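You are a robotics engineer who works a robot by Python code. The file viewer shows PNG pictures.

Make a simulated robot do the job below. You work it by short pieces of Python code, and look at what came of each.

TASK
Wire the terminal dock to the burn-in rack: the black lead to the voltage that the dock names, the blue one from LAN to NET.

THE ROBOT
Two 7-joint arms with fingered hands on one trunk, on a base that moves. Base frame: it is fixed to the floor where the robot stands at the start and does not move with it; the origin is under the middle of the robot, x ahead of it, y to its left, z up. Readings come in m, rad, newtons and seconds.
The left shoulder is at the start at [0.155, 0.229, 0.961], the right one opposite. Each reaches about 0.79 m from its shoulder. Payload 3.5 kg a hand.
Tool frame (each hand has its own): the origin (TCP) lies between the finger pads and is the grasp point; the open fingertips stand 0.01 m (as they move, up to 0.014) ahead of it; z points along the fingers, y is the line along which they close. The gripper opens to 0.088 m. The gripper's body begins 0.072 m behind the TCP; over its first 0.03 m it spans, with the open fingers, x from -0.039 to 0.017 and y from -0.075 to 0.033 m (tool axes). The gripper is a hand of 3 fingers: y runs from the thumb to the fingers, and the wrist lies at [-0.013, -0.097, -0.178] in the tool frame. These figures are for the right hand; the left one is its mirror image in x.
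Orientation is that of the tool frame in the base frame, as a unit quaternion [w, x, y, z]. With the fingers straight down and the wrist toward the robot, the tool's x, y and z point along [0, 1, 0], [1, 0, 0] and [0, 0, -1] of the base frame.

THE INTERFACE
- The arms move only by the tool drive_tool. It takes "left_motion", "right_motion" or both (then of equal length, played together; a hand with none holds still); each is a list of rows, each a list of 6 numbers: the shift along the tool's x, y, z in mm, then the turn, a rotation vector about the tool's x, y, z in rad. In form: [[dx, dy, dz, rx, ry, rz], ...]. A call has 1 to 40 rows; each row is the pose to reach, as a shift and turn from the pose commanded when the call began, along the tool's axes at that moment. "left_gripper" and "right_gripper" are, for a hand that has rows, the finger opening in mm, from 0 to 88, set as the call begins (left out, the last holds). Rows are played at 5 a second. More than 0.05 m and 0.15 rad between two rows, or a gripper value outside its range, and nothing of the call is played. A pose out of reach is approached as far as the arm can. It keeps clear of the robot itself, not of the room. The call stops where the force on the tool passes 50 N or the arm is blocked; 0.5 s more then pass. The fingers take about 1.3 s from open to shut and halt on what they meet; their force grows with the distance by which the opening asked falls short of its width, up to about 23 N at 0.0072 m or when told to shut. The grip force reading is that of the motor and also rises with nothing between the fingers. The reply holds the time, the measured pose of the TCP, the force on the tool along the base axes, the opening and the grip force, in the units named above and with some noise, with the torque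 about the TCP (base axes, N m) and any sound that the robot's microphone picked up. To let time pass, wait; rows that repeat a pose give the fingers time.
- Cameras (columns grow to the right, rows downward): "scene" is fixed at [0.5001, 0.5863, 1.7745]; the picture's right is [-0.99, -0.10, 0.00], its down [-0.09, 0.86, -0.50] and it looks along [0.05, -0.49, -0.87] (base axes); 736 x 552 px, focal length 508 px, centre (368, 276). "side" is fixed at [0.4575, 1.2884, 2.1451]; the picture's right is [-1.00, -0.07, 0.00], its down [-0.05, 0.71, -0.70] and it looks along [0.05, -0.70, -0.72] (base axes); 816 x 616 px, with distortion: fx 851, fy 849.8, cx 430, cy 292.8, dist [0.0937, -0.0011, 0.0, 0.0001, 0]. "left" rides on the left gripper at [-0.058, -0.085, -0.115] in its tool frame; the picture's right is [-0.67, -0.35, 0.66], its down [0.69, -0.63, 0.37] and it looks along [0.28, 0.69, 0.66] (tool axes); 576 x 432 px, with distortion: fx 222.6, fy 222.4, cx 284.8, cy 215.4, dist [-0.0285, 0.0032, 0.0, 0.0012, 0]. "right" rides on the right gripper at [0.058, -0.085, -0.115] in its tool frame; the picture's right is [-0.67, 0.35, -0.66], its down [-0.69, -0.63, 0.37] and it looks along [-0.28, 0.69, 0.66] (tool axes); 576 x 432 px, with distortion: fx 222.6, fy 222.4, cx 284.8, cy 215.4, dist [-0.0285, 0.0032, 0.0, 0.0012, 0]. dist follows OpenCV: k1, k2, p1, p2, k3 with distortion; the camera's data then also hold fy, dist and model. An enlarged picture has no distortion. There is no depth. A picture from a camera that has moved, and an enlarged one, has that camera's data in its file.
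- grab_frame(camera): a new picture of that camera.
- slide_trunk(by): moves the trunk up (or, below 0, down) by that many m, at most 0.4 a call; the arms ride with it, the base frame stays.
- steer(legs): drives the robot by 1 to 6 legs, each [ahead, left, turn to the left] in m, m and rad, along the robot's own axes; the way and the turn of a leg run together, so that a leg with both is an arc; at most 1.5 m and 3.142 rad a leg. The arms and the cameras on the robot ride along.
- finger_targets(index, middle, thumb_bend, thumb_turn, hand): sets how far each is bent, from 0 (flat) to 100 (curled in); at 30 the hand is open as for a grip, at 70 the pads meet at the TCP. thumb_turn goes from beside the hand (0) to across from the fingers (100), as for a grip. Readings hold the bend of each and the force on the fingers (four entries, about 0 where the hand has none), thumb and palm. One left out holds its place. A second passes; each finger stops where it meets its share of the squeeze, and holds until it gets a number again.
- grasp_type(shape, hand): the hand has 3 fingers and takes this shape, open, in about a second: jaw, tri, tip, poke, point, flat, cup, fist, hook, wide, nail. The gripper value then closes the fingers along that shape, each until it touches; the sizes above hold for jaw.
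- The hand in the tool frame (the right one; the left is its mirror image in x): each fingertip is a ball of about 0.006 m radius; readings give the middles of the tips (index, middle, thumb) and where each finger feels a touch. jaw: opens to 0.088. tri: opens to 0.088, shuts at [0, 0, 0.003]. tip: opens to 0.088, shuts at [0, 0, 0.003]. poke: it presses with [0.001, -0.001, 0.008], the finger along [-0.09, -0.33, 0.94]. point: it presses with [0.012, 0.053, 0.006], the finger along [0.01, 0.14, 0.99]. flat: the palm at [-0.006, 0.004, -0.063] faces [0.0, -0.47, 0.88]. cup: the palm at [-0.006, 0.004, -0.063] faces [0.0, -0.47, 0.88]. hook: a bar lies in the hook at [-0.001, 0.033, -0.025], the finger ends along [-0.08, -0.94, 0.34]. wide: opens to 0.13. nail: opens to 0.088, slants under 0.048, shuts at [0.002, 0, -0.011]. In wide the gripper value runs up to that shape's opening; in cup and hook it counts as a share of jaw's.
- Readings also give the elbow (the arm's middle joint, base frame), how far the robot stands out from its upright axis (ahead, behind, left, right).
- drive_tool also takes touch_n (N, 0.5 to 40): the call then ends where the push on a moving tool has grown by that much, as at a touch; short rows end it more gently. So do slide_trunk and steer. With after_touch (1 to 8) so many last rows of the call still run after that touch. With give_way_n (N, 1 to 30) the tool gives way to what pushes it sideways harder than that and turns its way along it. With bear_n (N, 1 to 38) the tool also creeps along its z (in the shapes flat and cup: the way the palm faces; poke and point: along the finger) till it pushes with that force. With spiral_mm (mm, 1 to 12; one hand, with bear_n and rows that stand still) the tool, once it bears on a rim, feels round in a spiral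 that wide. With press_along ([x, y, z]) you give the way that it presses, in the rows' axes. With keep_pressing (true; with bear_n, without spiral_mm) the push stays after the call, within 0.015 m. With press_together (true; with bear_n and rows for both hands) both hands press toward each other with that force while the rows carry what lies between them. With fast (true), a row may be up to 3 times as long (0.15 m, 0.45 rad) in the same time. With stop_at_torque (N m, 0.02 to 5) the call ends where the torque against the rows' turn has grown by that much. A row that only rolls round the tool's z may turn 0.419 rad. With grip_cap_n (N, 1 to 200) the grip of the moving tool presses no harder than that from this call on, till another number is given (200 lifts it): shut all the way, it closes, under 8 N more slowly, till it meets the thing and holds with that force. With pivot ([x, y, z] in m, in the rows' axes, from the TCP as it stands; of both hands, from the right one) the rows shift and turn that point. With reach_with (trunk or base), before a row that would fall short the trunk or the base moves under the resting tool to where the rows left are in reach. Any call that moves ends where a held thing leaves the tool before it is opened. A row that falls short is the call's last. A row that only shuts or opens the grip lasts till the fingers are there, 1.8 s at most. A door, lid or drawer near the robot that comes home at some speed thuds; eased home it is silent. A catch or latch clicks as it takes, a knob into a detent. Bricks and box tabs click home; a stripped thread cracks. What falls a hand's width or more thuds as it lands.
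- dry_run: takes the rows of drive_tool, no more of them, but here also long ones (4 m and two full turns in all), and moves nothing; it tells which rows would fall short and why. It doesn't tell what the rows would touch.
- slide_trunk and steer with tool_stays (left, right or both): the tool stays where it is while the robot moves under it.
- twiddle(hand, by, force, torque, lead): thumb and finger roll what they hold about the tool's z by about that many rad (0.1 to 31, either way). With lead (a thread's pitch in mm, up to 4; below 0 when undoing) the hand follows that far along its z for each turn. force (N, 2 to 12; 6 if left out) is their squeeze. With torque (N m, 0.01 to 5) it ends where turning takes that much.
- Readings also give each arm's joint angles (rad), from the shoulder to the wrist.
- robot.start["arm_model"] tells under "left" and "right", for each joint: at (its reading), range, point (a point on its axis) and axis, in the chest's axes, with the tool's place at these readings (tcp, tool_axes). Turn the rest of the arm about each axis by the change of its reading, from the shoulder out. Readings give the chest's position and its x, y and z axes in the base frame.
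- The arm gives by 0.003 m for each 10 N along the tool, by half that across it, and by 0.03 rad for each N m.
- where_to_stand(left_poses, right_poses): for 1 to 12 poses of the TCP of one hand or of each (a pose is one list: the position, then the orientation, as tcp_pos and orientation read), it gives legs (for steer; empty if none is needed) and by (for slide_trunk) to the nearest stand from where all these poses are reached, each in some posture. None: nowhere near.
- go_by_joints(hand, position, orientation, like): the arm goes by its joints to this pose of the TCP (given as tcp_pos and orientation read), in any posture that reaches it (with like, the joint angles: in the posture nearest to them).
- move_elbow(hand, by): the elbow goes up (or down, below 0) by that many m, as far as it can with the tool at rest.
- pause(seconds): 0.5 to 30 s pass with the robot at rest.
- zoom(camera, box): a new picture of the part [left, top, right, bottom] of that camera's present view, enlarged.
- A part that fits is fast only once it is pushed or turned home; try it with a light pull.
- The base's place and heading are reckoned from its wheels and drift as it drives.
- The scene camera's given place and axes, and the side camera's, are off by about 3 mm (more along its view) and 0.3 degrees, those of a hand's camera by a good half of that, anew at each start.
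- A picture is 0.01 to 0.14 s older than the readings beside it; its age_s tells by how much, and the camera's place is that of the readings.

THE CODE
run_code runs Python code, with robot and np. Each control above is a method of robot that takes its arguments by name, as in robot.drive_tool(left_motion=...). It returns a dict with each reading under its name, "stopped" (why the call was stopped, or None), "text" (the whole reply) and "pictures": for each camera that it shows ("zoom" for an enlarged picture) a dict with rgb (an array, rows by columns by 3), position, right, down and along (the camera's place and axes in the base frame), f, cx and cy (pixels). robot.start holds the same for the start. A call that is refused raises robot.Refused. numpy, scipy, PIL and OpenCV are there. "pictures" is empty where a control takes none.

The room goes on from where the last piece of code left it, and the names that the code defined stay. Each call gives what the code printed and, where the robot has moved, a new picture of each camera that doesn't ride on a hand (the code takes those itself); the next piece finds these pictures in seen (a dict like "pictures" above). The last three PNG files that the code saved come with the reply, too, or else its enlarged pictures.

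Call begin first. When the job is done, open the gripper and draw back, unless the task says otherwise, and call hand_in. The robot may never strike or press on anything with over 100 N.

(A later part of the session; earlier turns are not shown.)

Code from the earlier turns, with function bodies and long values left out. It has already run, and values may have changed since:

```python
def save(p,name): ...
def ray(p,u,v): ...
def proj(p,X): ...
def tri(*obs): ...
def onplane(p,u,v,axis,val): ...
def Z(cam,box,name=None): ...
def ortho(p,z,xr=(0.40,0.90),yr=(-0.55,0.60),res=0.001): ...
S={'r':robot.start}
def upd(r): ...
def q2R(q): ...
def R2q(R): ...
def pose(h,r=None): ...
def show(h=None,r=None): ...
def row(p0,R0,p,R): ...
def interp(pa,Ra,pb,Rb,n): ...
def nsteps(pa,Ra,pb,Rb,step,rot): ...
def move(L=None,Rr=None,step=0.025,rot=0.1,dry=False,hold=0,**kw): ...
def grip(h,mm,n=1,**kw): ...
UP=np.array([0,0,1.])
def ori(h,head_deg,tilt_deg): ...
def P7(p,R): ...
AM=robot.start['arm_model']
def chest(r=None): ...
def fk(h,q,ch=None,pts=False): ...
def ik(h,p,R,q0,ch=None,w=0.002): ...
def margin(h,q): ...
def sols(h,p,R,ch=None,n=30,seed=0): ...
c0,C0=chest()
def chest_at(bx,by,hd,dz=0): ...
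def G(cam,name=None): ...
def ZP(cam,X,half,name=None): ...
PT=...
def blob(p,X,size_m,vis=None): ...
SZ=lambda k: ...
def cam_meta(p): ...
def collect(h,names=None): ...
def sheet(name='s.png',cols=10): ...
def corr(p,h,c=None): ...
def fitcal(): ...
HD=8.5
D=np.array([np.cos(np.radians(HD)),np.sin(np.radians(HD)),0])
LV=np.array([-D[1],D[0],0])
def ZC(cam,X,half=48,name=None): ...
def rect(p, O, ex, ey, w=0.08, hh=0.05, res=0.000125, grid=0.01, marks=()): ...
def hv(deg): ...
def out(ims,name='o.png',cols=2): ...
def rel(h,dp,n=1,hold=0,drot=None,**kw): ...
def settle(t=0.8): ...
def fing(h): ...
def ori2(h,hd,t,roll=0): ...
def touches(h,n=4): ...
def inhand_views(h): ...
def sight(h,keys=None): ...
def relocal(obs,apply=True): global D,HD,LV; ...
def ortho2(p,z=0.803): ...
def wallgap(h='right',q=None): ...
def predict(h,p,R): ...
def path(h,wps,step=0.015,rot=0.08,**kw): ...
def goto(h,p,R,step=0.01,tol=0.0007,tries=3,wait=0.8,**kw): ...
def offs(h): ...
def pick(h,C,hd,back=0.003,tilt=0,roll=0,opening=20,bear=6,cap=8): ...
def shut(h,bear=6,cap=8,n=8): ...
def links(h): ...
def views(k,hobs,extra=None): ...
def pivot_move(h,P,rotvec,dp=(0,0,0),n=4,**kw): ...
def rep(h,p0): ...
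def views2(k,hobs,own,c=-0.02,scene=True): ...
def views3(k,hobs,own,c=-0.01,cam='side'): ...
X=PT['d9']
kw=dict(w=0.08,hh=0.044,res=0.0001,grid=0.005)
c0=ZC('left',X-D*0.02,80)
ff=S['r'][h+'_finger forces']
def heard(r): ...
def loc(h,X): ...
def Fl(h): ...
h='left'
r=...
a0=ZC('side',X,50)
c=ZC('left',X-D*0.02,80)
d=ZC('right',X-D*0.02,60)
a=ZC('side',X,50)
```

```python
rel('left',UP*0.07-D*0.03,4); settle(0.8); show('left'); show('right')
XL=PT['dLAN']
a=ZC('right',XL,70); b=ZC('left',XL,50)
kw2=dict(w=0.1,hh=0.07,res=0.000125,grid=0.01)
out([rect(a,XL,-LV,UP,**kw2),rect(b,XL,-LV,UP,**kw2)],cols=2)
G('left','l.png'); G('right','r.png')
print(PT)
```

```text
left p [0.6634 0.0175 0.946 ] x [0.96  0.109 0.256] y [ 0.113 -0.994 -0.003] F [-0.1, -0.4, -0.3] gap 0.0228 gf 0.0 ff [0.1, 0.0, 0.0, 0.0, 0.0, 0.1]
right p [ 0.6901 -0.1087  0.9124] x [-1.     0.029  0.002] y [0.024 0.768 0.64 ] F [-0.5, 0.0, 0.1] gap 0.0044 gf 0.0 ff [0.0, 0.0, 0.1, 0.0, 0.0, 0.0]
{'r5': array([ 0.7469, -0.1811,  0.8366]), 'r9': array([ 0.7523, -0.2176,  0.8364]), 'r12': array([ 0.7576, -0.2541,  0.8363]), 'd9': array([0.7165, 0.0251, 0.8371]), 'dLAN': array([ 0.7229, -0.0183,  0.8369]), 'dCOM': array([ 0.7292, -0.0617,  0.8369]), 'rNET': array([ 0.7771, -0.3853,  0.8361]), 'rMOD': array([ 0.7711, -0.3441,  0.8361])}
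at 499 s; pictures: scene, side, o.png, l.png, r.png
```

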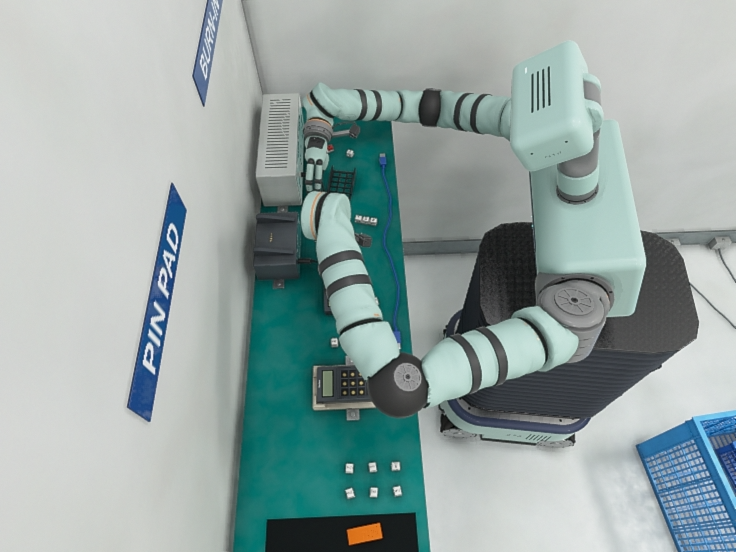

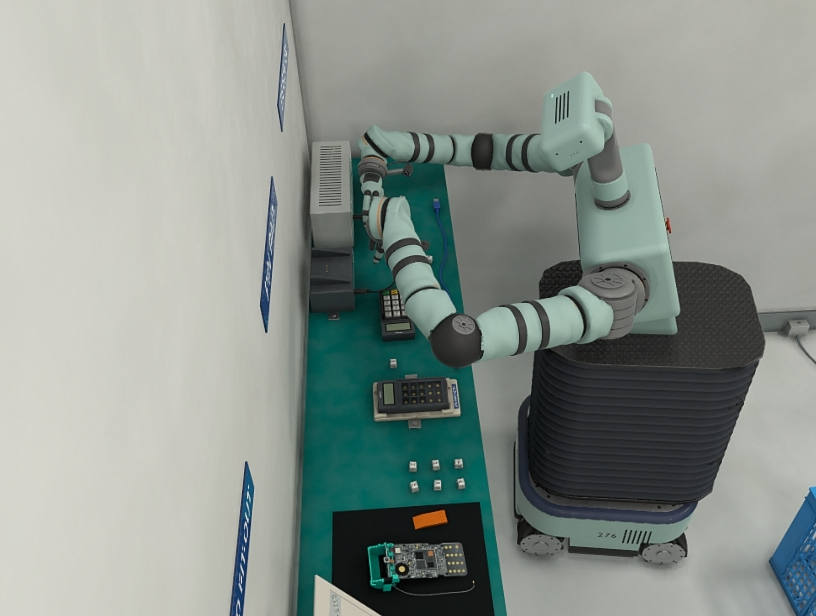

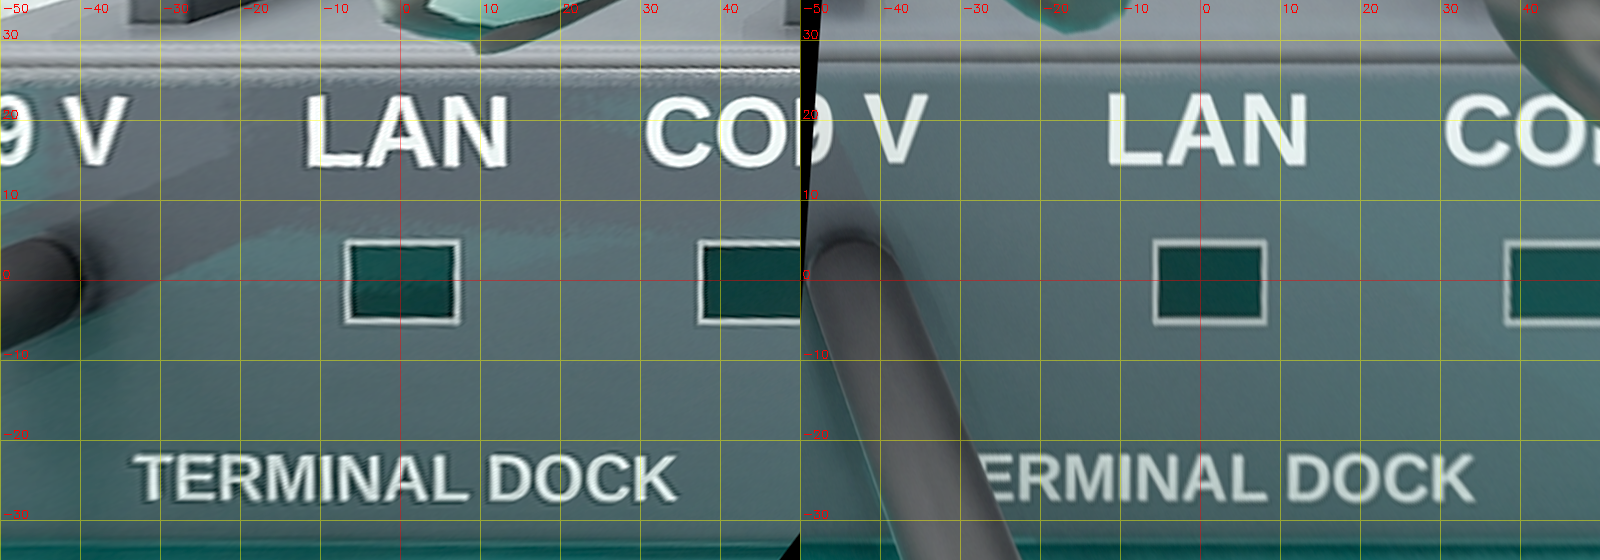

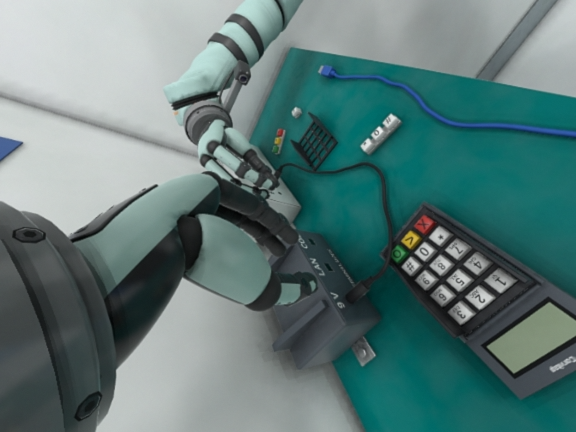

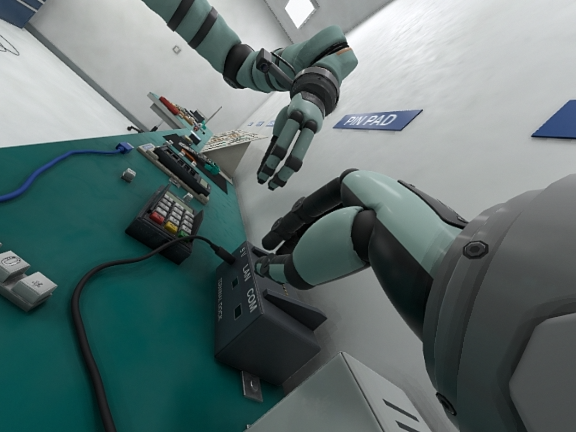

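```python
print(robot.start['stands out'], c0, C0)
def oriL(hd,t=0,roll=0): return ori2('left',hd,t,roll)   # tool x along the heading, wrist on the left
def sols2(h,p,R,ch=None,n=40,seed=0):
    rng=np.random.default_rng(seed); lo,hi=np.array(AM[h]['range']).T; o=[]
    for i in range(n):
        q,e=ik(h,np.array(p),R,rng.uniform(lo,hi),ch,w=0.0003)
        if e<0.001: o.append(q)
    o.sort(key=lambda q:(np.sign(q[5]),q[2]))
    for q in o:
        P=fk(h,q,ch,True)[2]
        print(q.round(2),'m',margin(h,q).min().round(2),'elbow',P[3].round(2),'wg',round((P@LV).min()+0.563,3))
    return o
pN=PT['rNET']-D*0.025
print('NET reversed right'); s1=sols2('right',pN,oriL(HD,8),n=24)
print('pick reversed right'); s2=sols2('right',[0.558,-0.30,0.81],oriL(-82,0),n=24)
```

```text
[0.495, 0.247, 0.516, 0.481] {'position': array([0.5974, 0.0879, 0.9355]), 'right': array([-0.5248,  0.2858, -0.8018]), 'down': array([ 0.6572,  0.7347, -0.1683]), 'along': array([ 0.5409, -0.6153, -0.5734]), 'f': 793.5, 'cx': 247.9, 'cy': 45.9, 'age_s': 0.119, 'rgb': array([[[ 27,  49,  47],
        [ 28,  50,  48],
        [ 29,  49,  47],
        ...,
        [255, 255, 255],
        [254, 255, 254],
        [253, 255, 253]],

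       [[ 27,  48,  46],
        [ 29,  49,  47],
        [ 29,  48,  46],
        ...,
        [255, 255, 255],
        [255, 255, 255],
        [254, 255, 254]],

       [[ 27,  47,  45],
        [ 28,  47,  45],
        [ 29,  46,  45],
        ...,
        [254, 255, 254],
        [254, 255, 254],
        [254, 255, 254]],

       ...,

       [[ 82,  92,  98],
        [ 82,  90,  96],
        [ 80,  88,  94],
        ...,
        [ 16, 110, 106],
        [ 16, 110, 106],
        [ 15, 110, 106]],

       [[ 84,  93,  99],
        [ 83,  91,  97],
        [ 82,  91,  97],
        ...,
        [ 15, 109, 105],
        [ 15, 110, 106],
        [ 15, 110, 107]],

       [[ 84,  92,  98],
        [ 83,  91,  97],
        [ 83,  92,  97],
        ...,
        [ 16, 112, 106],
        [ 15, 111, 106],
        [ 16, 111, 107]]], shape=(435, 576, 3), dtype=uint8)} [[ 0.9082  0.      0.4186]
 [-0.0001  1.      0.0002]
 [-0.4186 -0.0002  0.9082]]
NET reversed right
[ 2.33  0.92 -2.54  1.38  2.04 -1.26  2.58] m 0.03 elbow [ 0.47 -0.36  1.17] wg 0.132
[ 1.15  0.48  0.05  1.38  0.84 -2.66  2.4 ] m 0.21 elbow [ 0.46 -0.34  0.86] wg 0.132
[ 1.2   0.22  0.38  1.38  0.21 -2.38  1.93] m 0.48 elbow [ 0.47 -0.27  0.85] wg 0.132
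[ 1.48 -0.12  1.03  1.39 -0.71 -1.78  1.32] m 0.28 elbow [ 0.48 -0.16  0.9 ] wg 0.132
[ 2.13 -0.12  2.12  1.39 -1.8  -0.95  1.08] m 0.28 elbow [ 0.49 -0.11  1.06] wg 0.132
[ 2.23 -0.05  2.3   1.39 -2.05 -0.83  1.15] m 0.26 elbow [ 0.49 -0.12  1.09] wg 0.132
[ 2.03  1.12 -1.94  1.4  -2.33  1.68 -1.44] m 0.53 elbow [ 0.46 -0.42  1.11] wg 0.082
[ 1.74  1.15 -1.47  1.4  -2.69  1.96 -1.65] m 0.18 elbow [ 0.45 -0.44  1.06] wg 0.063
[ 1.62  1.13 -1.26  1.4  -2.86  2.08 -1.76] m 0.0 elbow [ 0.45 -0.44  1.03] wg 0.059
[ 1.34  0.99 -0.75  1.39  2.86  2.42 -2.17] m 0.0 elbow [ 0.45 -0.43  0.96] wg 0.067
[ 1.23  0.86 -0.48  1.38  2.48  2.59 -2.46] m 0.27 elbow [ 0.45 -0.42  0.92] wg 0.086
[ 1.18  0.74 -0.3   1.38  2.2   2.69 -2.68] m 0.18 elbow [ 0.45 -0.4   0.9 ] wg 0.106
[ 1.84 -0.21  1.63  1.4   1.12  1.31 -2.78] m 0.19 elbow [ 0.48 -0.12  0.98] wg 0.132
[ 1.84 -0.21  1.64  1.4   1.11  1.31 -2.78] m 0.19 elbow [ 0.48 -0.11  0.98] wg 0.132
pick reversed right
[ 2.07 -0.34  2.01  1.67 -1.29 -2.23  2.85] m 0.06 elbow [ 0.46 -0.07  1.02] wg 0.197
[ 2.21 -0.26  2.23  1.66 -1.53 -2.03  2.82] m 0.14 elbow [ 0.46 -0.07  1.06] wg 0.197
[ 2.39  0.95 -2.57  1.65 -1.08  1.65 -0.23] m 0.0 elbow [ 0.46 -0.36  1.18] wg 0.137
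[ 2.39  0.95 -2.57  1.65 -1.08  1.65 -0.23] m 0.0 elbow [ 0.46 -0.36  1.18] wg 0.137
[ 2.18  1.13 -2.18  1.66 -1.42  1.88 -0.13] m 0.39 elbow [ 0.45 -0.41  1.14] wg 0.087
[ 2.03  1.18 -1.96  1.67 -1.58  2.01 -0.12] m 0.61 elbow [ 0.45 -0.43  1.11] wg 0.07
[ 1.54  1.2  -1.24  1.67 -2.17  2.54 -0.28] m 0.32 elbow [ 0.44 -0.46  1.02] wg 0.043
[ 1.53  1.19 -1.23  1.67 -2.18  2.55 -0.29] m 0.31 elbow [ 0.44 -0.46  1.02] wg 0.043
[ 1.83 -0.39  1.66  1.67  0.12  2.62 -2.27] m 0.01 elbow [ 0.45 -0.07  0.96] wg 0.197
[ 2.   -0.36  1.92  1.67  0.24  2.32 -1.97] m 0.04 elbow [ 0.45 -0.07  1.  ] wg 0.197
[ 2.04 -0.35  1.97  1.67  0.25  2.27 -1.92] m 0.05 elbow [ 0.46 -0.07  1.01] wg 0.197
[ 2.19 -0.28  2.2   1.66  0.26  2.06 -1.71] m 0.13 elbow [ 0.46 -0.07  1.05] wg 0.197
[ 2.21 -0.26  2.24  1.66  0.26  2.03 -1.68] m 0.14 elbow [ 0.46 -0.07  1.06] wg 0.197
[ 2.39 -0.07  2.56  1.65  0.17  1.76 -1.36] m 0.01 elbow [ 0.47 -0.1   1.12] wg 0.197
[ 2.39 -0.07  2.57  1.65  0.16  1.75 -1.36] m 0.0 elbow [ 0.47 -0.1   1.12] wg 0.197
at 499 s; pictures: none, as the robot has not moved
```

```python
c0=np.array(robot.start['chest position'])
upd(robot.slide_trunk(by=0.11)); show('left'); show('right'); links('left'); links('right')
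print(S['r']['chest position'],S['r']['chest axes'],S['r']['trunk travel left (down, up)'])
q=predict('left',[0.55,0.10,1.03],ori2('left',50,10))
for p,hd in (([0.49,0.165,0.95],98),([0.49,0.165,0.812],98),([0.52,-0.02,0.88],25),(PT['dLAN']-D*0.02,HD)):
    q,e=ik('left',np.array(p),ori2('left',hd,10),q); P=fk('left',q,None,True)[2]; print(q.round(2),round(e,4),margin('left',q).min().round(2),P[3].round(3),P[5].round(3))
```

```text
left p [0.6638 0.0187 1.0529] x [0.962 0.102 0.255] y [ 0.108 -0.994 -0.006] F [0.4, 0.1, 0.4] gap 0.0228 gf 0.1 ff [0.1, 0.0, 0.0, 0.1, 0.1, 0.0]
right p [ 0.6901 -0.1068  1.0217] x [-1.     0.027  0.008] y [0.026 0.767 0.641] F [0.1, 0.0, -0.2] gap 0.0044 gf 0.0 ff [0.1, 0.0, 0.0, 0.0, 0.0, 0.0]
left q [ 1.56  0.81 -0.99  1.51  2.01 -1.34 -0.16] elbow [0.4481, 0.3322, 1.1628] fore [0.518 0.27  1.185] wrist [0.616 0.11  1.233] wallgap 0.548
right q [ 1.09  0.55 -0.26  1.08  2.44 -1.65 -0.66] elbow [0.4233, -0.3541, 1.0235] fore [ 0.519 -0.347  1.033] wrist [ 0.695 -0.297  1.099] wallgap 0.144
[0.1106, -0.0209, 1.1446] [[0.9887, 0.0021, -0.1497], [-0.002, 1.0, 0.0002], [0.1497, 0.0001, 0.9887]] [-0.221, 0.233]
left q [ 1.47  1.18 -1.02  2.24  1.62 -1.49  1.13] err 0.0001 margin 0.28 elbow [0.385 0.423 1.179] wallgap 0.622
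[ 1.56  1.16 -1.43  2.49  1.61 -2.06  2.46] 0.0001 0.03 [0.392 0.414 1.187] [0.397 0.133 1.127]
[ 1.26  0.99 -1.62  2.3   1.1  -1.94  2.47] 0.0 0.21 [0.397 0.402 1.091] [0.397 0.133 0.989]
[ 1.51  0.81 -1.52  2.08  1.09 -1.    0.95] 0.0001 0.43 [0.444 0.336 1.134] [0.462 0.06  1.057]
[ 1.29  0.43 -1.04  1.01  1.8  -1.06 -0.55] 0.0001 0.83 [0.448 0.251 1.046] [0.671 0.072 1.014]
at 500 s; pictures: scene, side
```

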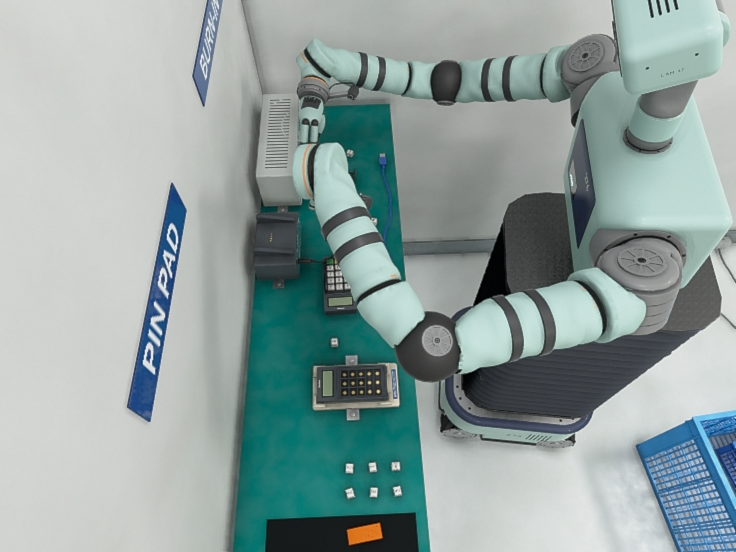

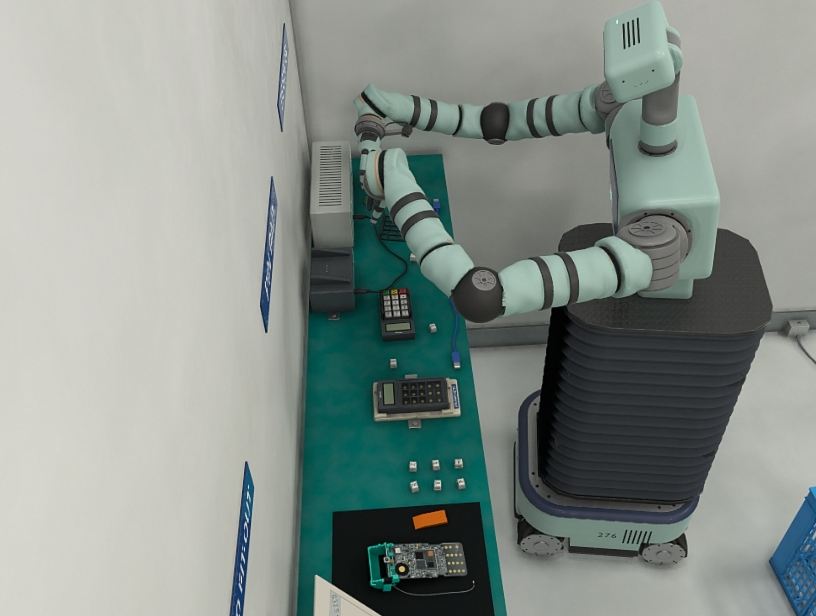

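```python
wps=[([0.57,0.10,1.0],ori2('left',50,10)),([0.50,0.16,0.89],ori2('left',98,10))]
path('left',wps,step=0.015,rot=0.08,dry=True)
path('left',wps,step=0.015,rot=0.08); settle(0.8); show('left'); links('left')
BL=np.array([0.4895,0.170,0.807])
a=ZC('left',BL,70,'l.png'); G('left','l2.png')
b=ZC('side',BL,50); c=ZC('scene',BL,40)
e1=hv(98); e2=hv(188)
kw3=dict(w=0.08,hh=0.05,res=0.0001,grid=0.005)
out([rect(a,BL,e1,e2,**kw3),rect(b,BL,e1,e2,**kw3)],cols=1)
```

```text
every row is in reach
left fingertips at the last pose, as now bent (base frame): [[0.518, 0.157, 0.887], [0.516, 0.171, 0.89], [0.48, 0.157, 0.889]]
left p [0.4997 0.16   0.8936] x [-0.137  0.976  0.171] y [0.99  0.138 0.005] F [0.2, 0.3, 0.4] gap 0.0228 gf 0.0 ff [0.0, 0.0, 0.0, 0.1, 0.0, 0.1]
left q [ 1.4   1.08 -1.46  2.42  1.4  -2.06  2.47] elbow [0.3974, 0.4125, 1.1374] fore [0.417 0.318 1.112] wrist [0.4   0.128 1.072] wallgap 0.632
at 506 s; pictures: scene, side, l.png, l2.png, o.png
```

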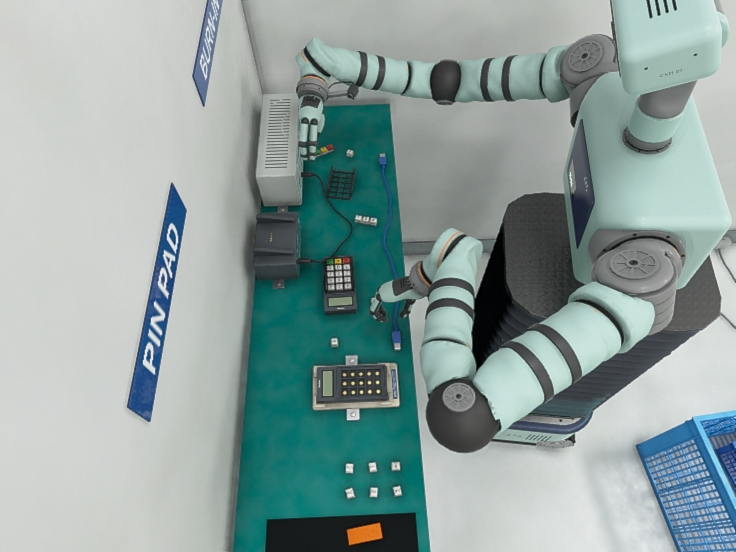

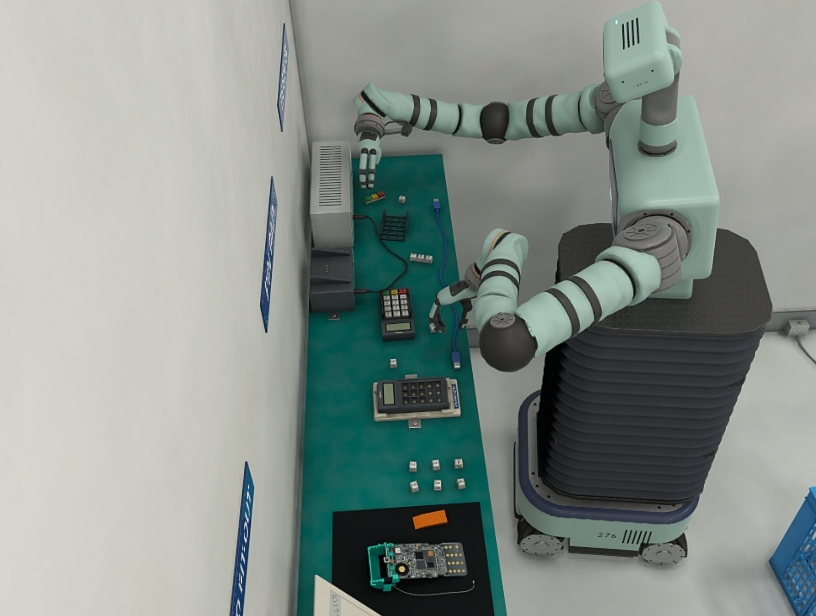

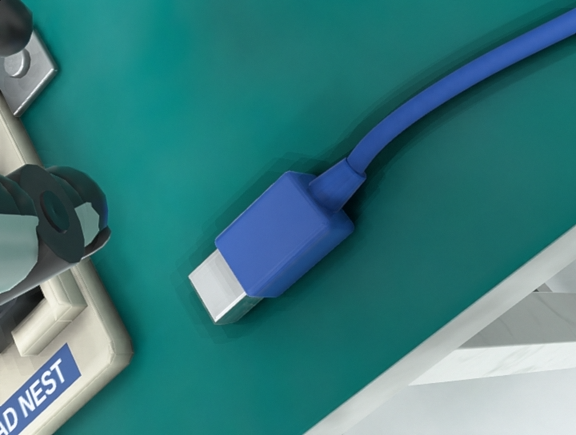

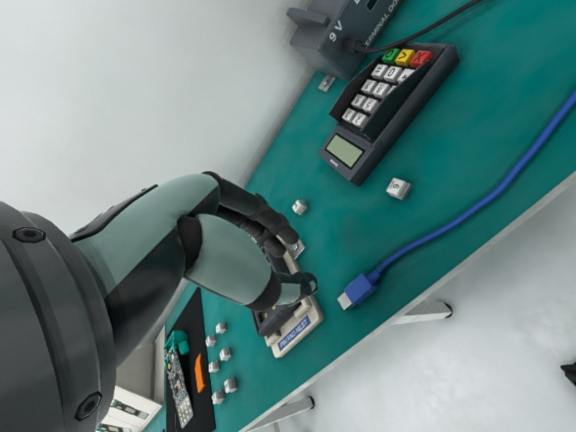

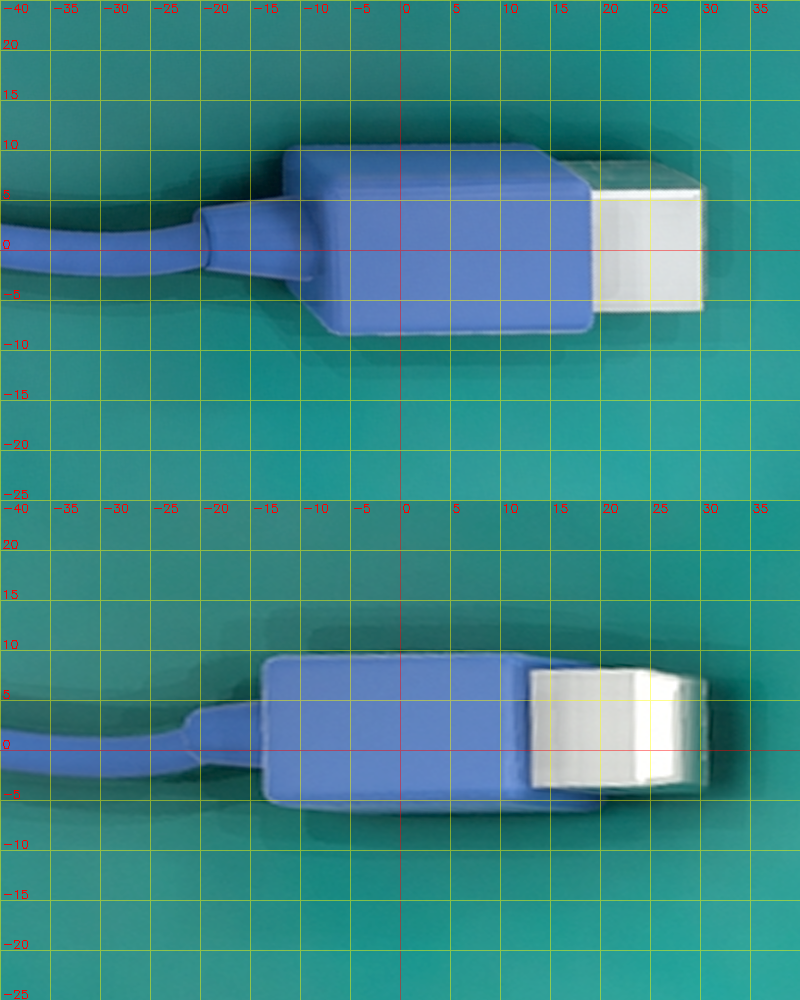

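```python
XL=PT['dLAN']
Robs=oriL(HD,0,100); cam=XL-D*0.045-LV*0.26+UP*0.12
pobs=cam-Robs@np.array([0.058,-0.085,-0.115]); print(pobs)
so=sols2('right',pobs,Robs,n=30)
print('mid'); sm=sols2('right',[0.58,-0.15,1.10],oriL(HD,0,100),n=30)
links('right')
```

```text
[ 0.6403 -0.1639  0.8932]
[ 1.52  0.88 -2.06  1.05 -2.53 -1.37  1.35] m 0.33 elbow [ 0.43 -0.4   1.13] wg 0.092
[ 1.47  0.9  -1.93  1.06 -2.65 -1.36  1.41] m 0.21 elbow [ 0.43 -0.41  1.12] wg 0.086
[ 1.36  0.92 -1.7   1.06 -2.86 -1.36  1.52] m 0.0 elbow [ 0.42 -0.42  1.1 ] wg 0.078
[ 1.36  0.92 -1.7   1.06 -2.86 -1.36  1.52] m 0.0 elbow [ 0.42 -0.42  1.1 ] wg 0.078
[ 0.89  0.14  0.56  1.04  2.18 -2.81  2.77] m 0.05 elbow [ 0.38 -0.28  0.94] wg 0.115
[ 0.9   0.12  0.59  1.04  2.19 -2.86  2.81] m 0.0 elbow [ 0.38 -0.27  0.94] wg 0.115
[ 1.17  0.91 -1.31  1.06 -0.85  1.41 -2.23] m 0.77 elbow [ 0.4  -0.43  1.07] wg 0.072
[ 0.98  0.81 -0.84  1.05 -1.32  1.58 -2.11] m 0.89 elbow [ 0.38 -0.42  1.02] wg 0.08
[ 0.87  0.68 -0.48  1.04 -1.72  1.79 -2.1 ] m 0.9 elbow [ 0.37 -0.4   0.98] wg 0.098
[ 0.85  0.65 -0.43  1.04 -1.79  1.83 -2.11] m 0.89 elbow [ 0.37 -0.4   0.98] wg 0.102
[ 0.84  0.61 -0.34  1.04 -1.9   1.89 -2.12] m 0.88 elbow [ 0.37 -0.39  0.97] wg 0.108
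[ 0.82  0.52 -0.16  1.04 -2.14  2.03 -2.18] m 0.72 elbow [ 0.37 -0.37  0.95] wg 0.115
[ 0.89  0.13  0.57  1.04  2.79  2.83 -2.89] m 0.03 elbow [ 0.38 -0.27  0.94] wg 0.115
[1.71 0.13 2.57 1.04 0.96 2.38 2.8 ] m 0.0 elbow [ 0.46 -0.21  1.12] wg 0.115
mid
[ 1.96  1.31 -1.99  1.66 -2.77 -1.21  1.72] m 0.09 elbow [ 0.36 -0.47  1.26] wg 0.05
[ 1.86  1.33 -1.84  1.66 -2.86 -1.21  1.79] m 0.0 elbow [ 0.35 -0.47  1.25] wg 0.042
[ 0.88  0.7  -0.05  1.64  2.6  -2.07  3.  ] m 0.0 elbow [ 0.37 -0.41  1.  ] wg 0.098
[ 0.88  0.7  -0.05  1.64  2.6  -2.07  3.  ] m 0.0 elbow [ 0.37 -0.41  1.  ] wg 0.098
[ 0.89  0.49  0.15  1.64  2.65 -2.43 -3.  ] m 0.0 elbow [ 0.38 -0.37  0.97] wg 0.134
[ 0.89  0.49  0.15  1.64  2.65 -2.43 -3.  ] m 0.0 elbow [ 0.38 -0.37  0.97] wg 0.134
[ 0.92  0.34  0.3   1.64  2.86 -2.85 -2.63] m 0.0 elbow [ 0.39 -0.32  0.96] wg 0.138
[-1.12  2.57  1.05  1.46 -2.61 -1.33  1.71] m 0.0 elbow [ 0.34 -0.44  1.26] wg 0.078
[-1.15  2.56  1.09  1.46 -2.65 -1.32  1.73] m 0.01 elbow [ 0.34 -0.44  1.26] wg 0.075
[ 1.34  1.3  -1.1   1.66 -0.84  1.31 -1.7 ] m 0.85 elbow [ 0.35 -0.49  1.17] wg 0.023
[ 1.28  1.28 -1.01  1.66 -0.9   1.34 -1.67] m 0.85 elbow [ 0.35 -0.49  1.15] wg 0.022
[ 1.2   1.24 -0.88  1.66 -1.    1.38 -1.62] m 0.86 elbow [ 0.35 -0.49  1.14] wg 0.023
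[ 1.1   1.18 -0.71  1.65 -1.13  1.46 -1.57] m 0.86 elbow [ 0.35 -0.49  1.11] wg 0.027
[ 1.02  1.1  -0.55  1.65 -1.28  1.55 -1.52] m 0.87 elbow [ 0.36 -0.48  1.09] wg 0.034
[ 0.92  0.92 -0.3   1.64 -1.58  1.77 -1.49] m 0.87 elbow [ 0.36 -0.46  1.04] wg 0.058
[ 0.91  0.88 -0.26  1.64 -1.63  1.81 -1.49] m 0.88 elbow [ 0.37 -0.45  1.03] wg 0.063
[ 0.9   0.84 -0.21  1.64 -1.7   1.87 -1.5 ] m 0.88 elbow [ 0.37 -0.44  1.02] wg 0.071
[ 0.88  0.67 -0.03  1.64 -1.98  2.11 -1.56] m 0.75 elbow [ 0.38 -0.41  0.99] wg 0.103
[2.3  0.08 2.56 1.65 0.28 2.86 2.34] m 0.0 elbow [ 0.42 -0.15  1.29] wg 0.138
right q [ 1.1   0.55 -0.26  1.08  2.44 -1.65 -0.66] elbow [0.4248, -0.3548, 1.0221] fore [ 0.517 -0.347  1.034] wrist [ 0.693 -0.297  1.1  ] wallgap 0.144
at 506 s; pictures: none, as the robot has not moved
```

```python
W=np.array([0.55,-0.21,1.21]); wr=np.array([-0.013,-0.097,-0.178])
R1=pose('right')[1]; p1=W-R1@wr; print(p1)
q1=predict('right',p1,R1)
p2=W-Robs@wr; print(p2)
best=None
for q567 in ([-1.8,1.8,-2.1],[-1.3,1.5,-1.6]):
    q2,e=ik('right',p2,Robs,np.r_[q1[:4],q567]); print(q2.round(2),e)
for t in np.linspace(0,1,11):
    q=q1+(q2-q1)*t; p,R,P=fk('right',q,None,True); cm=p+R@np.array([0.058,-0.085,-0.115])
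    print(p.round(2),'cam',cm.round(2),'wrist',P[5].round(2),'elbow',P[3].round(2),wallgap('right',q))
move(Rr=(p1,R1),step=0.015,dry=True)
```

```text
[ 0.5418 -0.0213  1.1353]
right q [ 1.05  0.62 -0.3   1.87  2.14 -1.32 -0.06] err 0.0000 margin 0.64 elbow [ 0.412 -0.375  1.019] wallgap 0.132
[ 0.5348 -0.018   1.1454]
[ 1.03  0.5  -0.2   1.86 -2.    1.84 -1.06] 3.5037765597632156e-05
[ 1.12  0.78 -0.46  1.87 -1.62  1.46 -0.98] 2.729984438892652e-05
[ 0.54 -0.02  1.14] cam [ 0.48 -0.16  1.17] wrist [ 0.55 -0.21  1.21] elbow [ 0.41 -0.37  1.02] 0.132
[ 0.61 -0.02  1.16] cam [ 0.51 -0.14  1.16] wrist [ 0.55 -0.21  1.21] elbow [ 0.41 -0.38  1.02] 0.129
[ 0.66 -0.04  1.19] cam [ 0.54 -0.13  1.16] wrist [ 0.55 -0.21  1.21] elbow [ 0.41 -0.38  1.03] 0.125
[ 0.68 -0.06  1.24] cam [ 0.57 -0.13  1.16] wrist [ 0.55 -0.21  1.21] elbow [ 0.41 -0.38  1.03] 0.122
[ 0.68 -0.08  1.29] cam [ 0.6  -0.13  1.18] wrist [ 0.55 -0.21  1.21] elbow [ 0.41 -0.39  1.03] 0.119
[ 0.65 -0.08  1.33] cam [ 0.61 -0.14  1.19] wrist [ 0.55 -0.21  1.21] elbow [ 0.41 -0.39  1.04] 0.116
[ 0.6  -0.06  1.34] cam [ 0.62 -0.14  1.21] wrist [ 0.55 -0.21  1.21] elbow [ 0.41 -0.39  1.04] 0.113
[ 0.56 -0.04  1.32] cam [ 0.62 -0.14  1.22] wrist [ 0.55 -0.21  1.21] elbow [ 0.41 -0.4   1.04] 0.11
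[ 0.53 -0.02  1.28] cam [ 0.61 -0.14  1.23] wrist [ 0.55 -0.21  1.21] elbow [ 0.41 -0.4   1.05] 0.107
[ 0.52 -0.01  1.21] cam [ 0.61 -0.14  1.22] wrist [ 0.55 -0.21  1.21] elbow [ 0.41 -0.4   1.05] 0.104
[ 0.53 -0.02  1.15] cam [ 0.61 -0.14  1.21] wrist [ 0.55 -0.21  1.21] elbow [ 0.41 -0.41  1.05] 0.101
every row is in reach
right fingertips at the last pose, as now bent (base frame): [[0.537, -0.013, 1.138], [0.551, -0.013, 1.138], [0.541, -0.027, 1.127]]
at 506 s; pictures: scene, side
```

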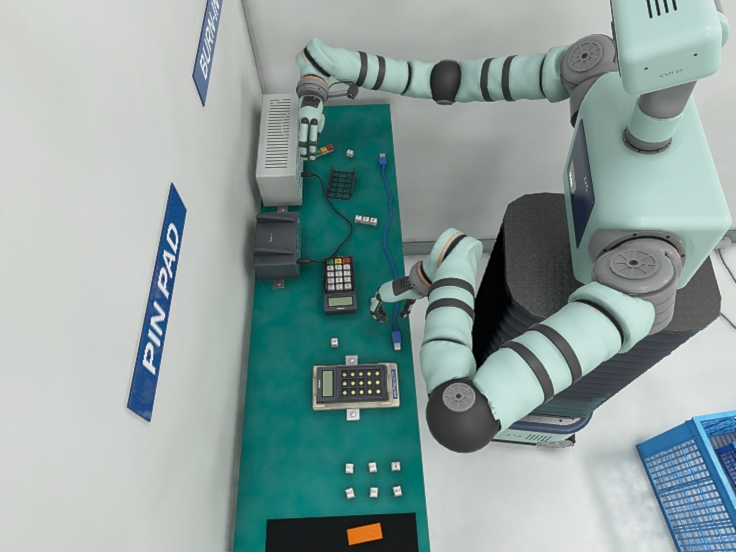

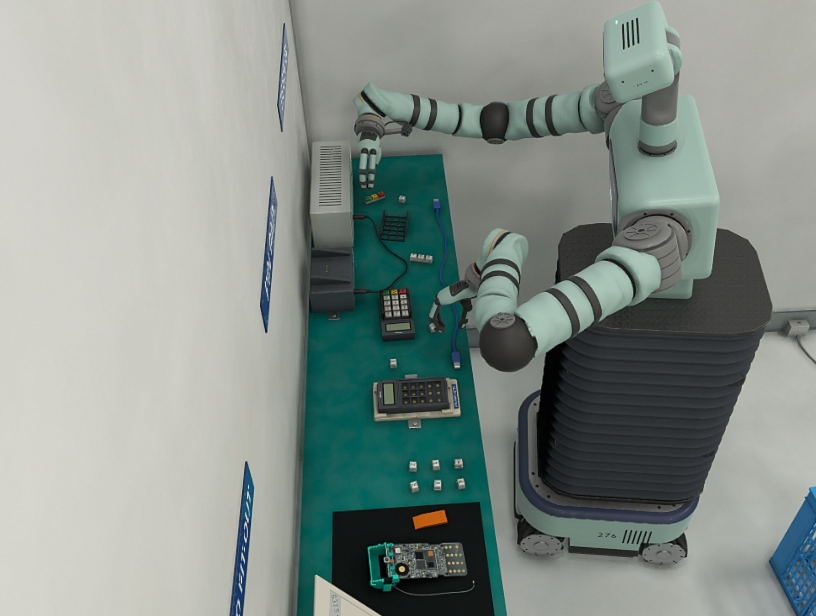

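```python
from scipy.spatial.transform import Rotation as Rot
def R2q(R):
    x,y,z,w=Rot.from_matrix(R).as_quat(); return [float(w),float(x),float(y),float(z)]
move(Rr=(p1,R1),step=0.015); settle(0.5); links('right')
qc=np.array(S['r']['right_joint angles'])
q2,e=ik('right',p2,Robs,np.r_[qc[:4],-1.9,1.8,-1.05]); print(q2.round(2),e,wallgap('right',q2))
try:
    r=upd(robot.go_by_joints(hand='right',position=[float(v) for v in p2],orientation=R2q(Robs),like=[float(v) for v in q2])); print(r['stopped'])
except robot.Refused as ex: print('refused',ex)
show('right'); links('right')
```

```text
right q [ 1.06  0.65 -0.32  1.89  2.13 -1.27 -0.06] elbow [0.4142, -0.3844, 1.0255] fore [ 0.472 -0.332  1.081] wrist [ 0.544 -0.208  1.212] wallgap 0.125
[ 1.04  0.58 -0.27  1.87 -1.89  1.73 -1.03] 2.40174636258788e-06 0.139
None
right p [ 0.5353 -0.0181  1.1458] x [ 0.99   0.14  -0.003] y [-0.028  0.177 -0.984] F [-0.3, -0.1, 0.5] gap 0.0051 gf 0.1 ff [0.1, 0.0, 0.0, 0.1, 0.0, 0.1]
right q [ 1.54  1.15 -1.13  1.91 -0.89  0.92 -1.17] elbow [0.392, -0.4525, 1.188] fore [ 0.459 -0.384  1.199] wrist [ 0.545 -0.21   1.212] wallgap 0.057
at 513 s; pictures: scene, side
```

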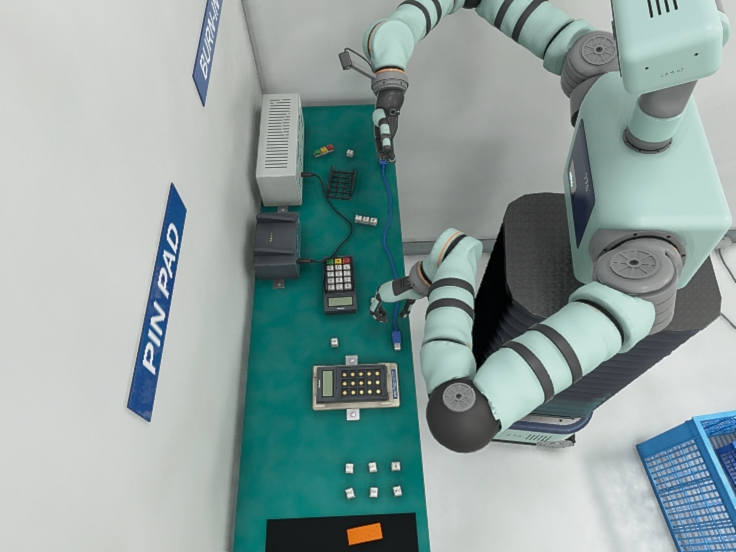

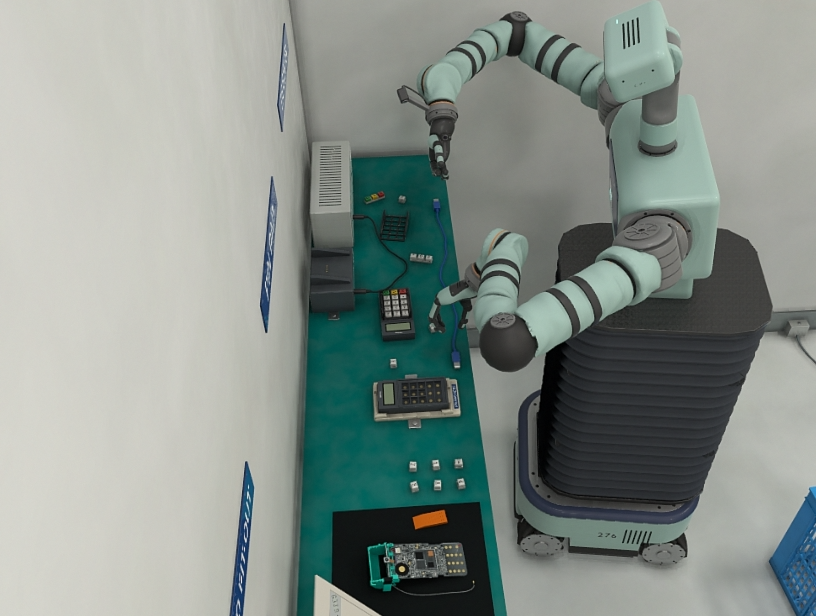

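```python
def simpath(h,wps,n=5,q=None,verbose=True):
    q=np.array(S['r'][h+'_joint angles']) if q is None else q; pa,Ra=pose(h); wg=9
    for pb,Rb in wps:
        for p,R in interp(pa,Ra,np.array(pb,float),Rb,n):
            q,e=ik(h,p,R,q); P=fk(h,q,None,True)[2]; wg=min(wg,wallgap(h,q))
        if verbose: print(np.round(pb,3),q.round(2),'e %.4f'%e,'m',margin(h,q).min().round(2),'elbow',P[3].round(2),'wrist',P[5].round(2),'min wg',wg)
        pa,Ra=np.array(pb,float),Rb
    return wg
st=[(np.array([0.60,-0.08,1.05]),Robs),(np.array([0.635,-0.13,0.96]),Robs),(pobs,Robs)]
wg=simpath('right',st)
if wg>0.03:
    for p,R in st:
        move(Rr=(p,R),step=0.012,touch_n=8); links('right')
        if S['r']['stopped'] or wallgap()<0.03: break
settle(0.8); show('right')
G('right','r.png'); a=ZC('right',XL-D*0.015,48,'r2.png'); print((a['position']-XL)@np.stack([D,LV,UP],1))
```

```text
[ 0.6  -0.08  1.05] [ 1.34  1.08 -1.16  1.59 -0.89  1.14 -1.62] e 0.0000 m 0.92 elbow [ 0.39 -0.45  1.13] wrist [ 0.62 -0.27  1.11] min wg 0.054
[ 0.635 -0.13   0.96 ] [ 1.21  0.98 -1.19  1.28 -0.91  1.32 -1.97] e 0.0000 m 1.03 elbow [ 0.4  -0.44  1.09] wrist [ 0.65 -0.32  1.02] min wg 0.054
[ 0.64  -0.164  0.893] [ 1.13  0.9  -1.22  1.05 -0.93  1.44 -2.2 ] e 0.0000 m 0.8 elbow [ 0.4  -0.43  1.06] wrist [ 0.66 -0.36  0.96] min wg 0.054
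right q [ 1.33  1.09 -1.14  1.61 -0.91  1.15 -1.61] elbow [0.3919, -0.4562, 1.1355] fore [ 0.476 -0.412  1.128] wrist [ 0.612 -0.273  1.118] wallgap 0.054
right q [ 1.2   0.99 -1.16  1.3  -0.94  1.33 -1.95] elbow [0.3936, -0.4428, 1.0867] fore [ 0.486 -0.422  1.066] wrist [ 0.648 -0.323  1.027] wallgap 0.066
right q [ 1.11  0.92 -1.18  1.1  -0.96  1.42 -2.17] elbow [0.389, -0.4342, 1.0583] fore [ 0.48  -0.43   1.023] wrist [ 0.65  -0.358  0.961] wallgap 0.068
right p [ 0.6391 -0.1637  0.893 ] x [ 0.99   0.143 -0.   ] y [-0.025  0.172 -0.985] F [0.9, 0.0, 1.0] gap 0.0051 gf 0.1 ff [0.0, 0.1, 0.0, 0.0, 0.0, 0.1]
[-0.0483 -0.2626  0.1221]
at 528 s; pictures: scene, side, r.png, r2.png
```

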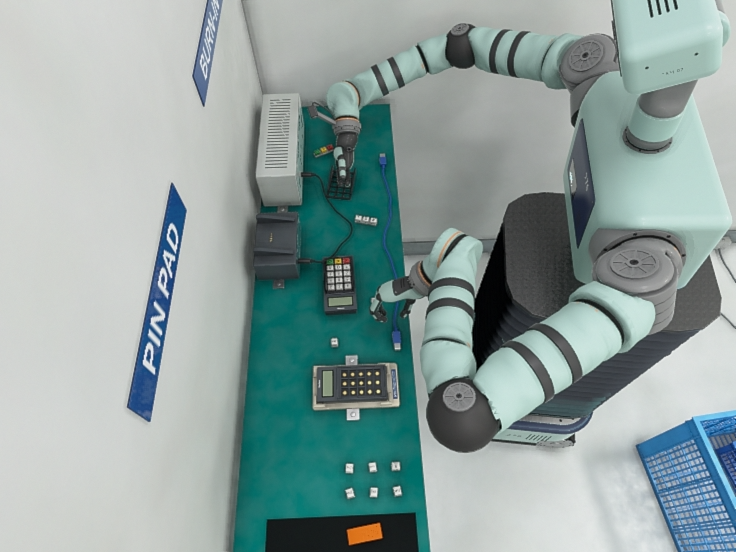

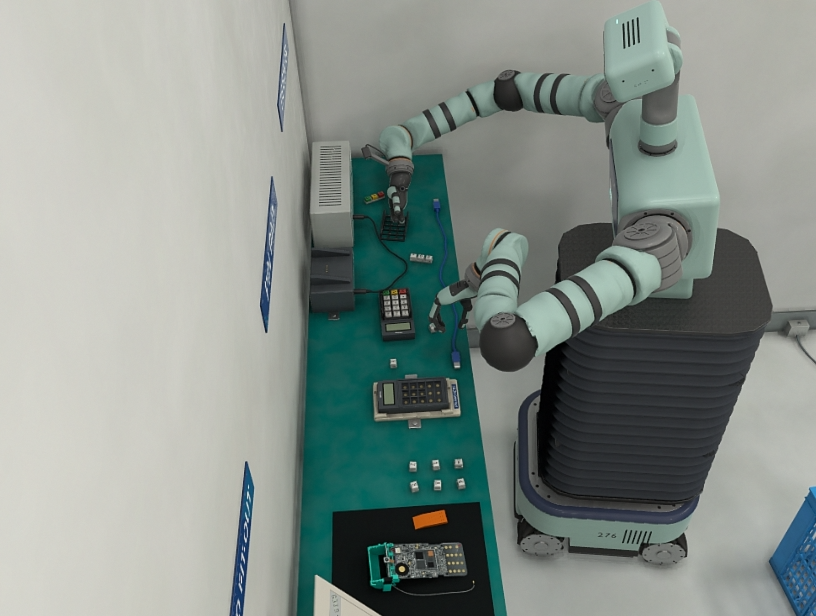

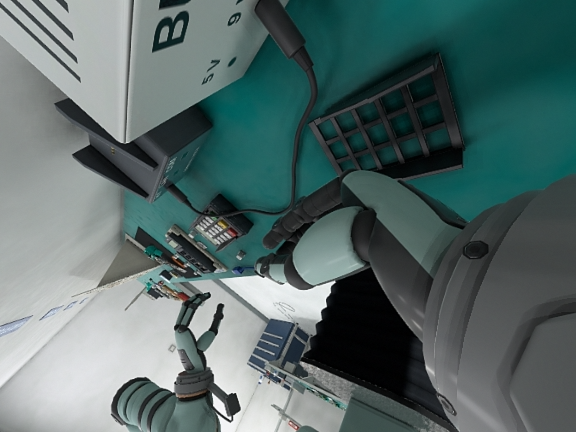

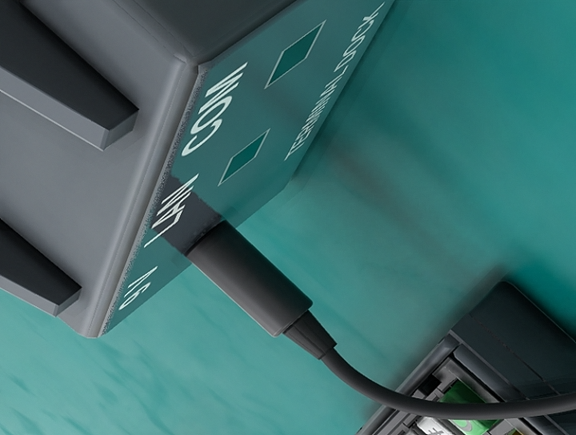

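```python
kw=dict(w=0.08,hh=0.044,res=0.0001,grid=0.005)
a=ZC('right',XL-D*0.01,48); b=ZC('side',XL+LV*0.02,68); c=ZC('scene',XL+LV*0.02,61)
kw4=dict(w=0.04,hh=0.044,res=0.0001,grid=0.005)
out([rect(a,XL,D,UP,**kw4),rect(a,XL,-LV,UP,**kw4),rect(b,PT['d9'],D,LV,**kw4),rect(c,PT['d9'],D,LV,**kw4)],cols=4)
for p in (a,b,c): print((p['position']-XL)@np.stack([D,LV,UP],1))
```

```text
[-0.0483 -0.2626  0.1221]
[-0.0716  1.3314  1.3082]
[-0.132   0.6306  0.9376]
at 528 s; pictures: o.png
```

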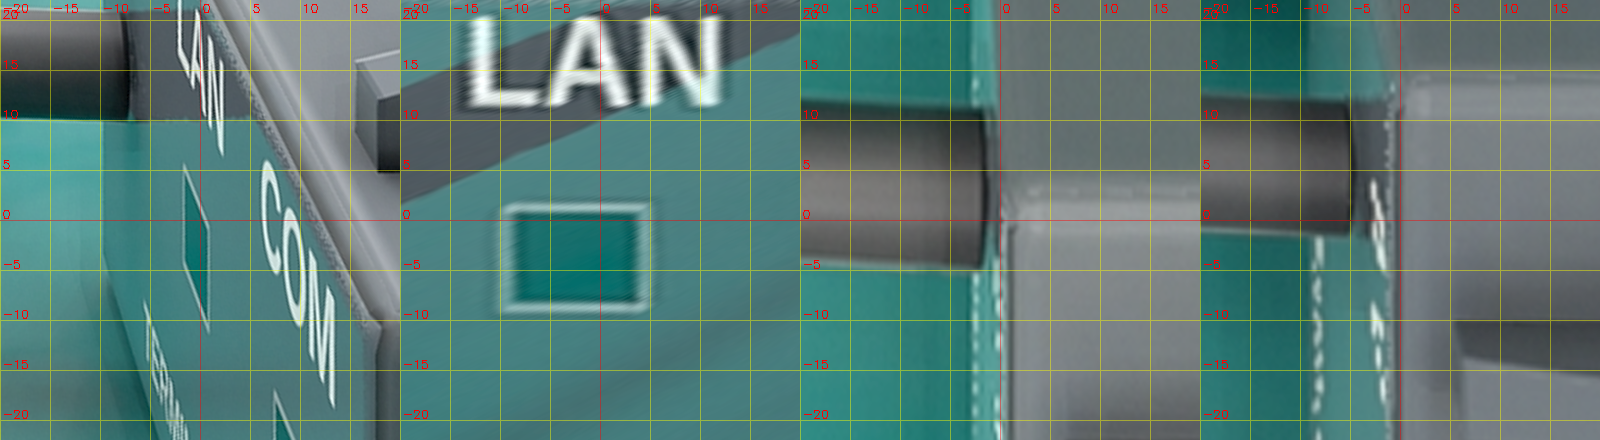

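```python
h='left'
CB=BL+e1*0.0035+e2*0.0009
R=ori2(h,98.3,6,0); g=CB-e1*0.0048+R[:,1]*0.0005
move(L=([g[0],g[1],0.835],R),step=0.012,left_gripper=27); settle(0.6)
goto(h,np.array([g[0],g[1],0.817]),R,step=0.005,tol=0.001,tries=2,touch_n=5); show(h); print(g); fing(h)
a=ZC('left',CB,80,'l.png'); b=ZC('side',CB,50)
out([rect(a,CB,e1,e2,**kw3),rect(b,CB,e1,e2,**kw3)],cols=1); print((a['position']-CB)@np.stack([e1,e2,UP],1))
```

```text
left p [0.49   0.1692 0.8174] x [-0.144  0.984  0.103] y [0.99  0.144 0.003] F [-0.6, -0.9, 0.3] gap 0.0259 gf 0.0 ff [0.0, 0.0, 0.0, 0.1, 0.0, 0.0]
[0.4893 0.1687 0.807 ]
  tips [[-0.0049, 0.0201, 0.0036], [0.0097, 0.0191, 0.0042], [0.0004, -0.021, 0.003]] gap 0.0259 gf 0.0 ff [0.0, 0.0, 0.0, 0.1, 0.0, 0.0] meanF [0.16, 0.04, -0.08]
[-0.0758  0.0802  0.1172]
at 533 s; pictures: scene, side, l.png, o.png
```

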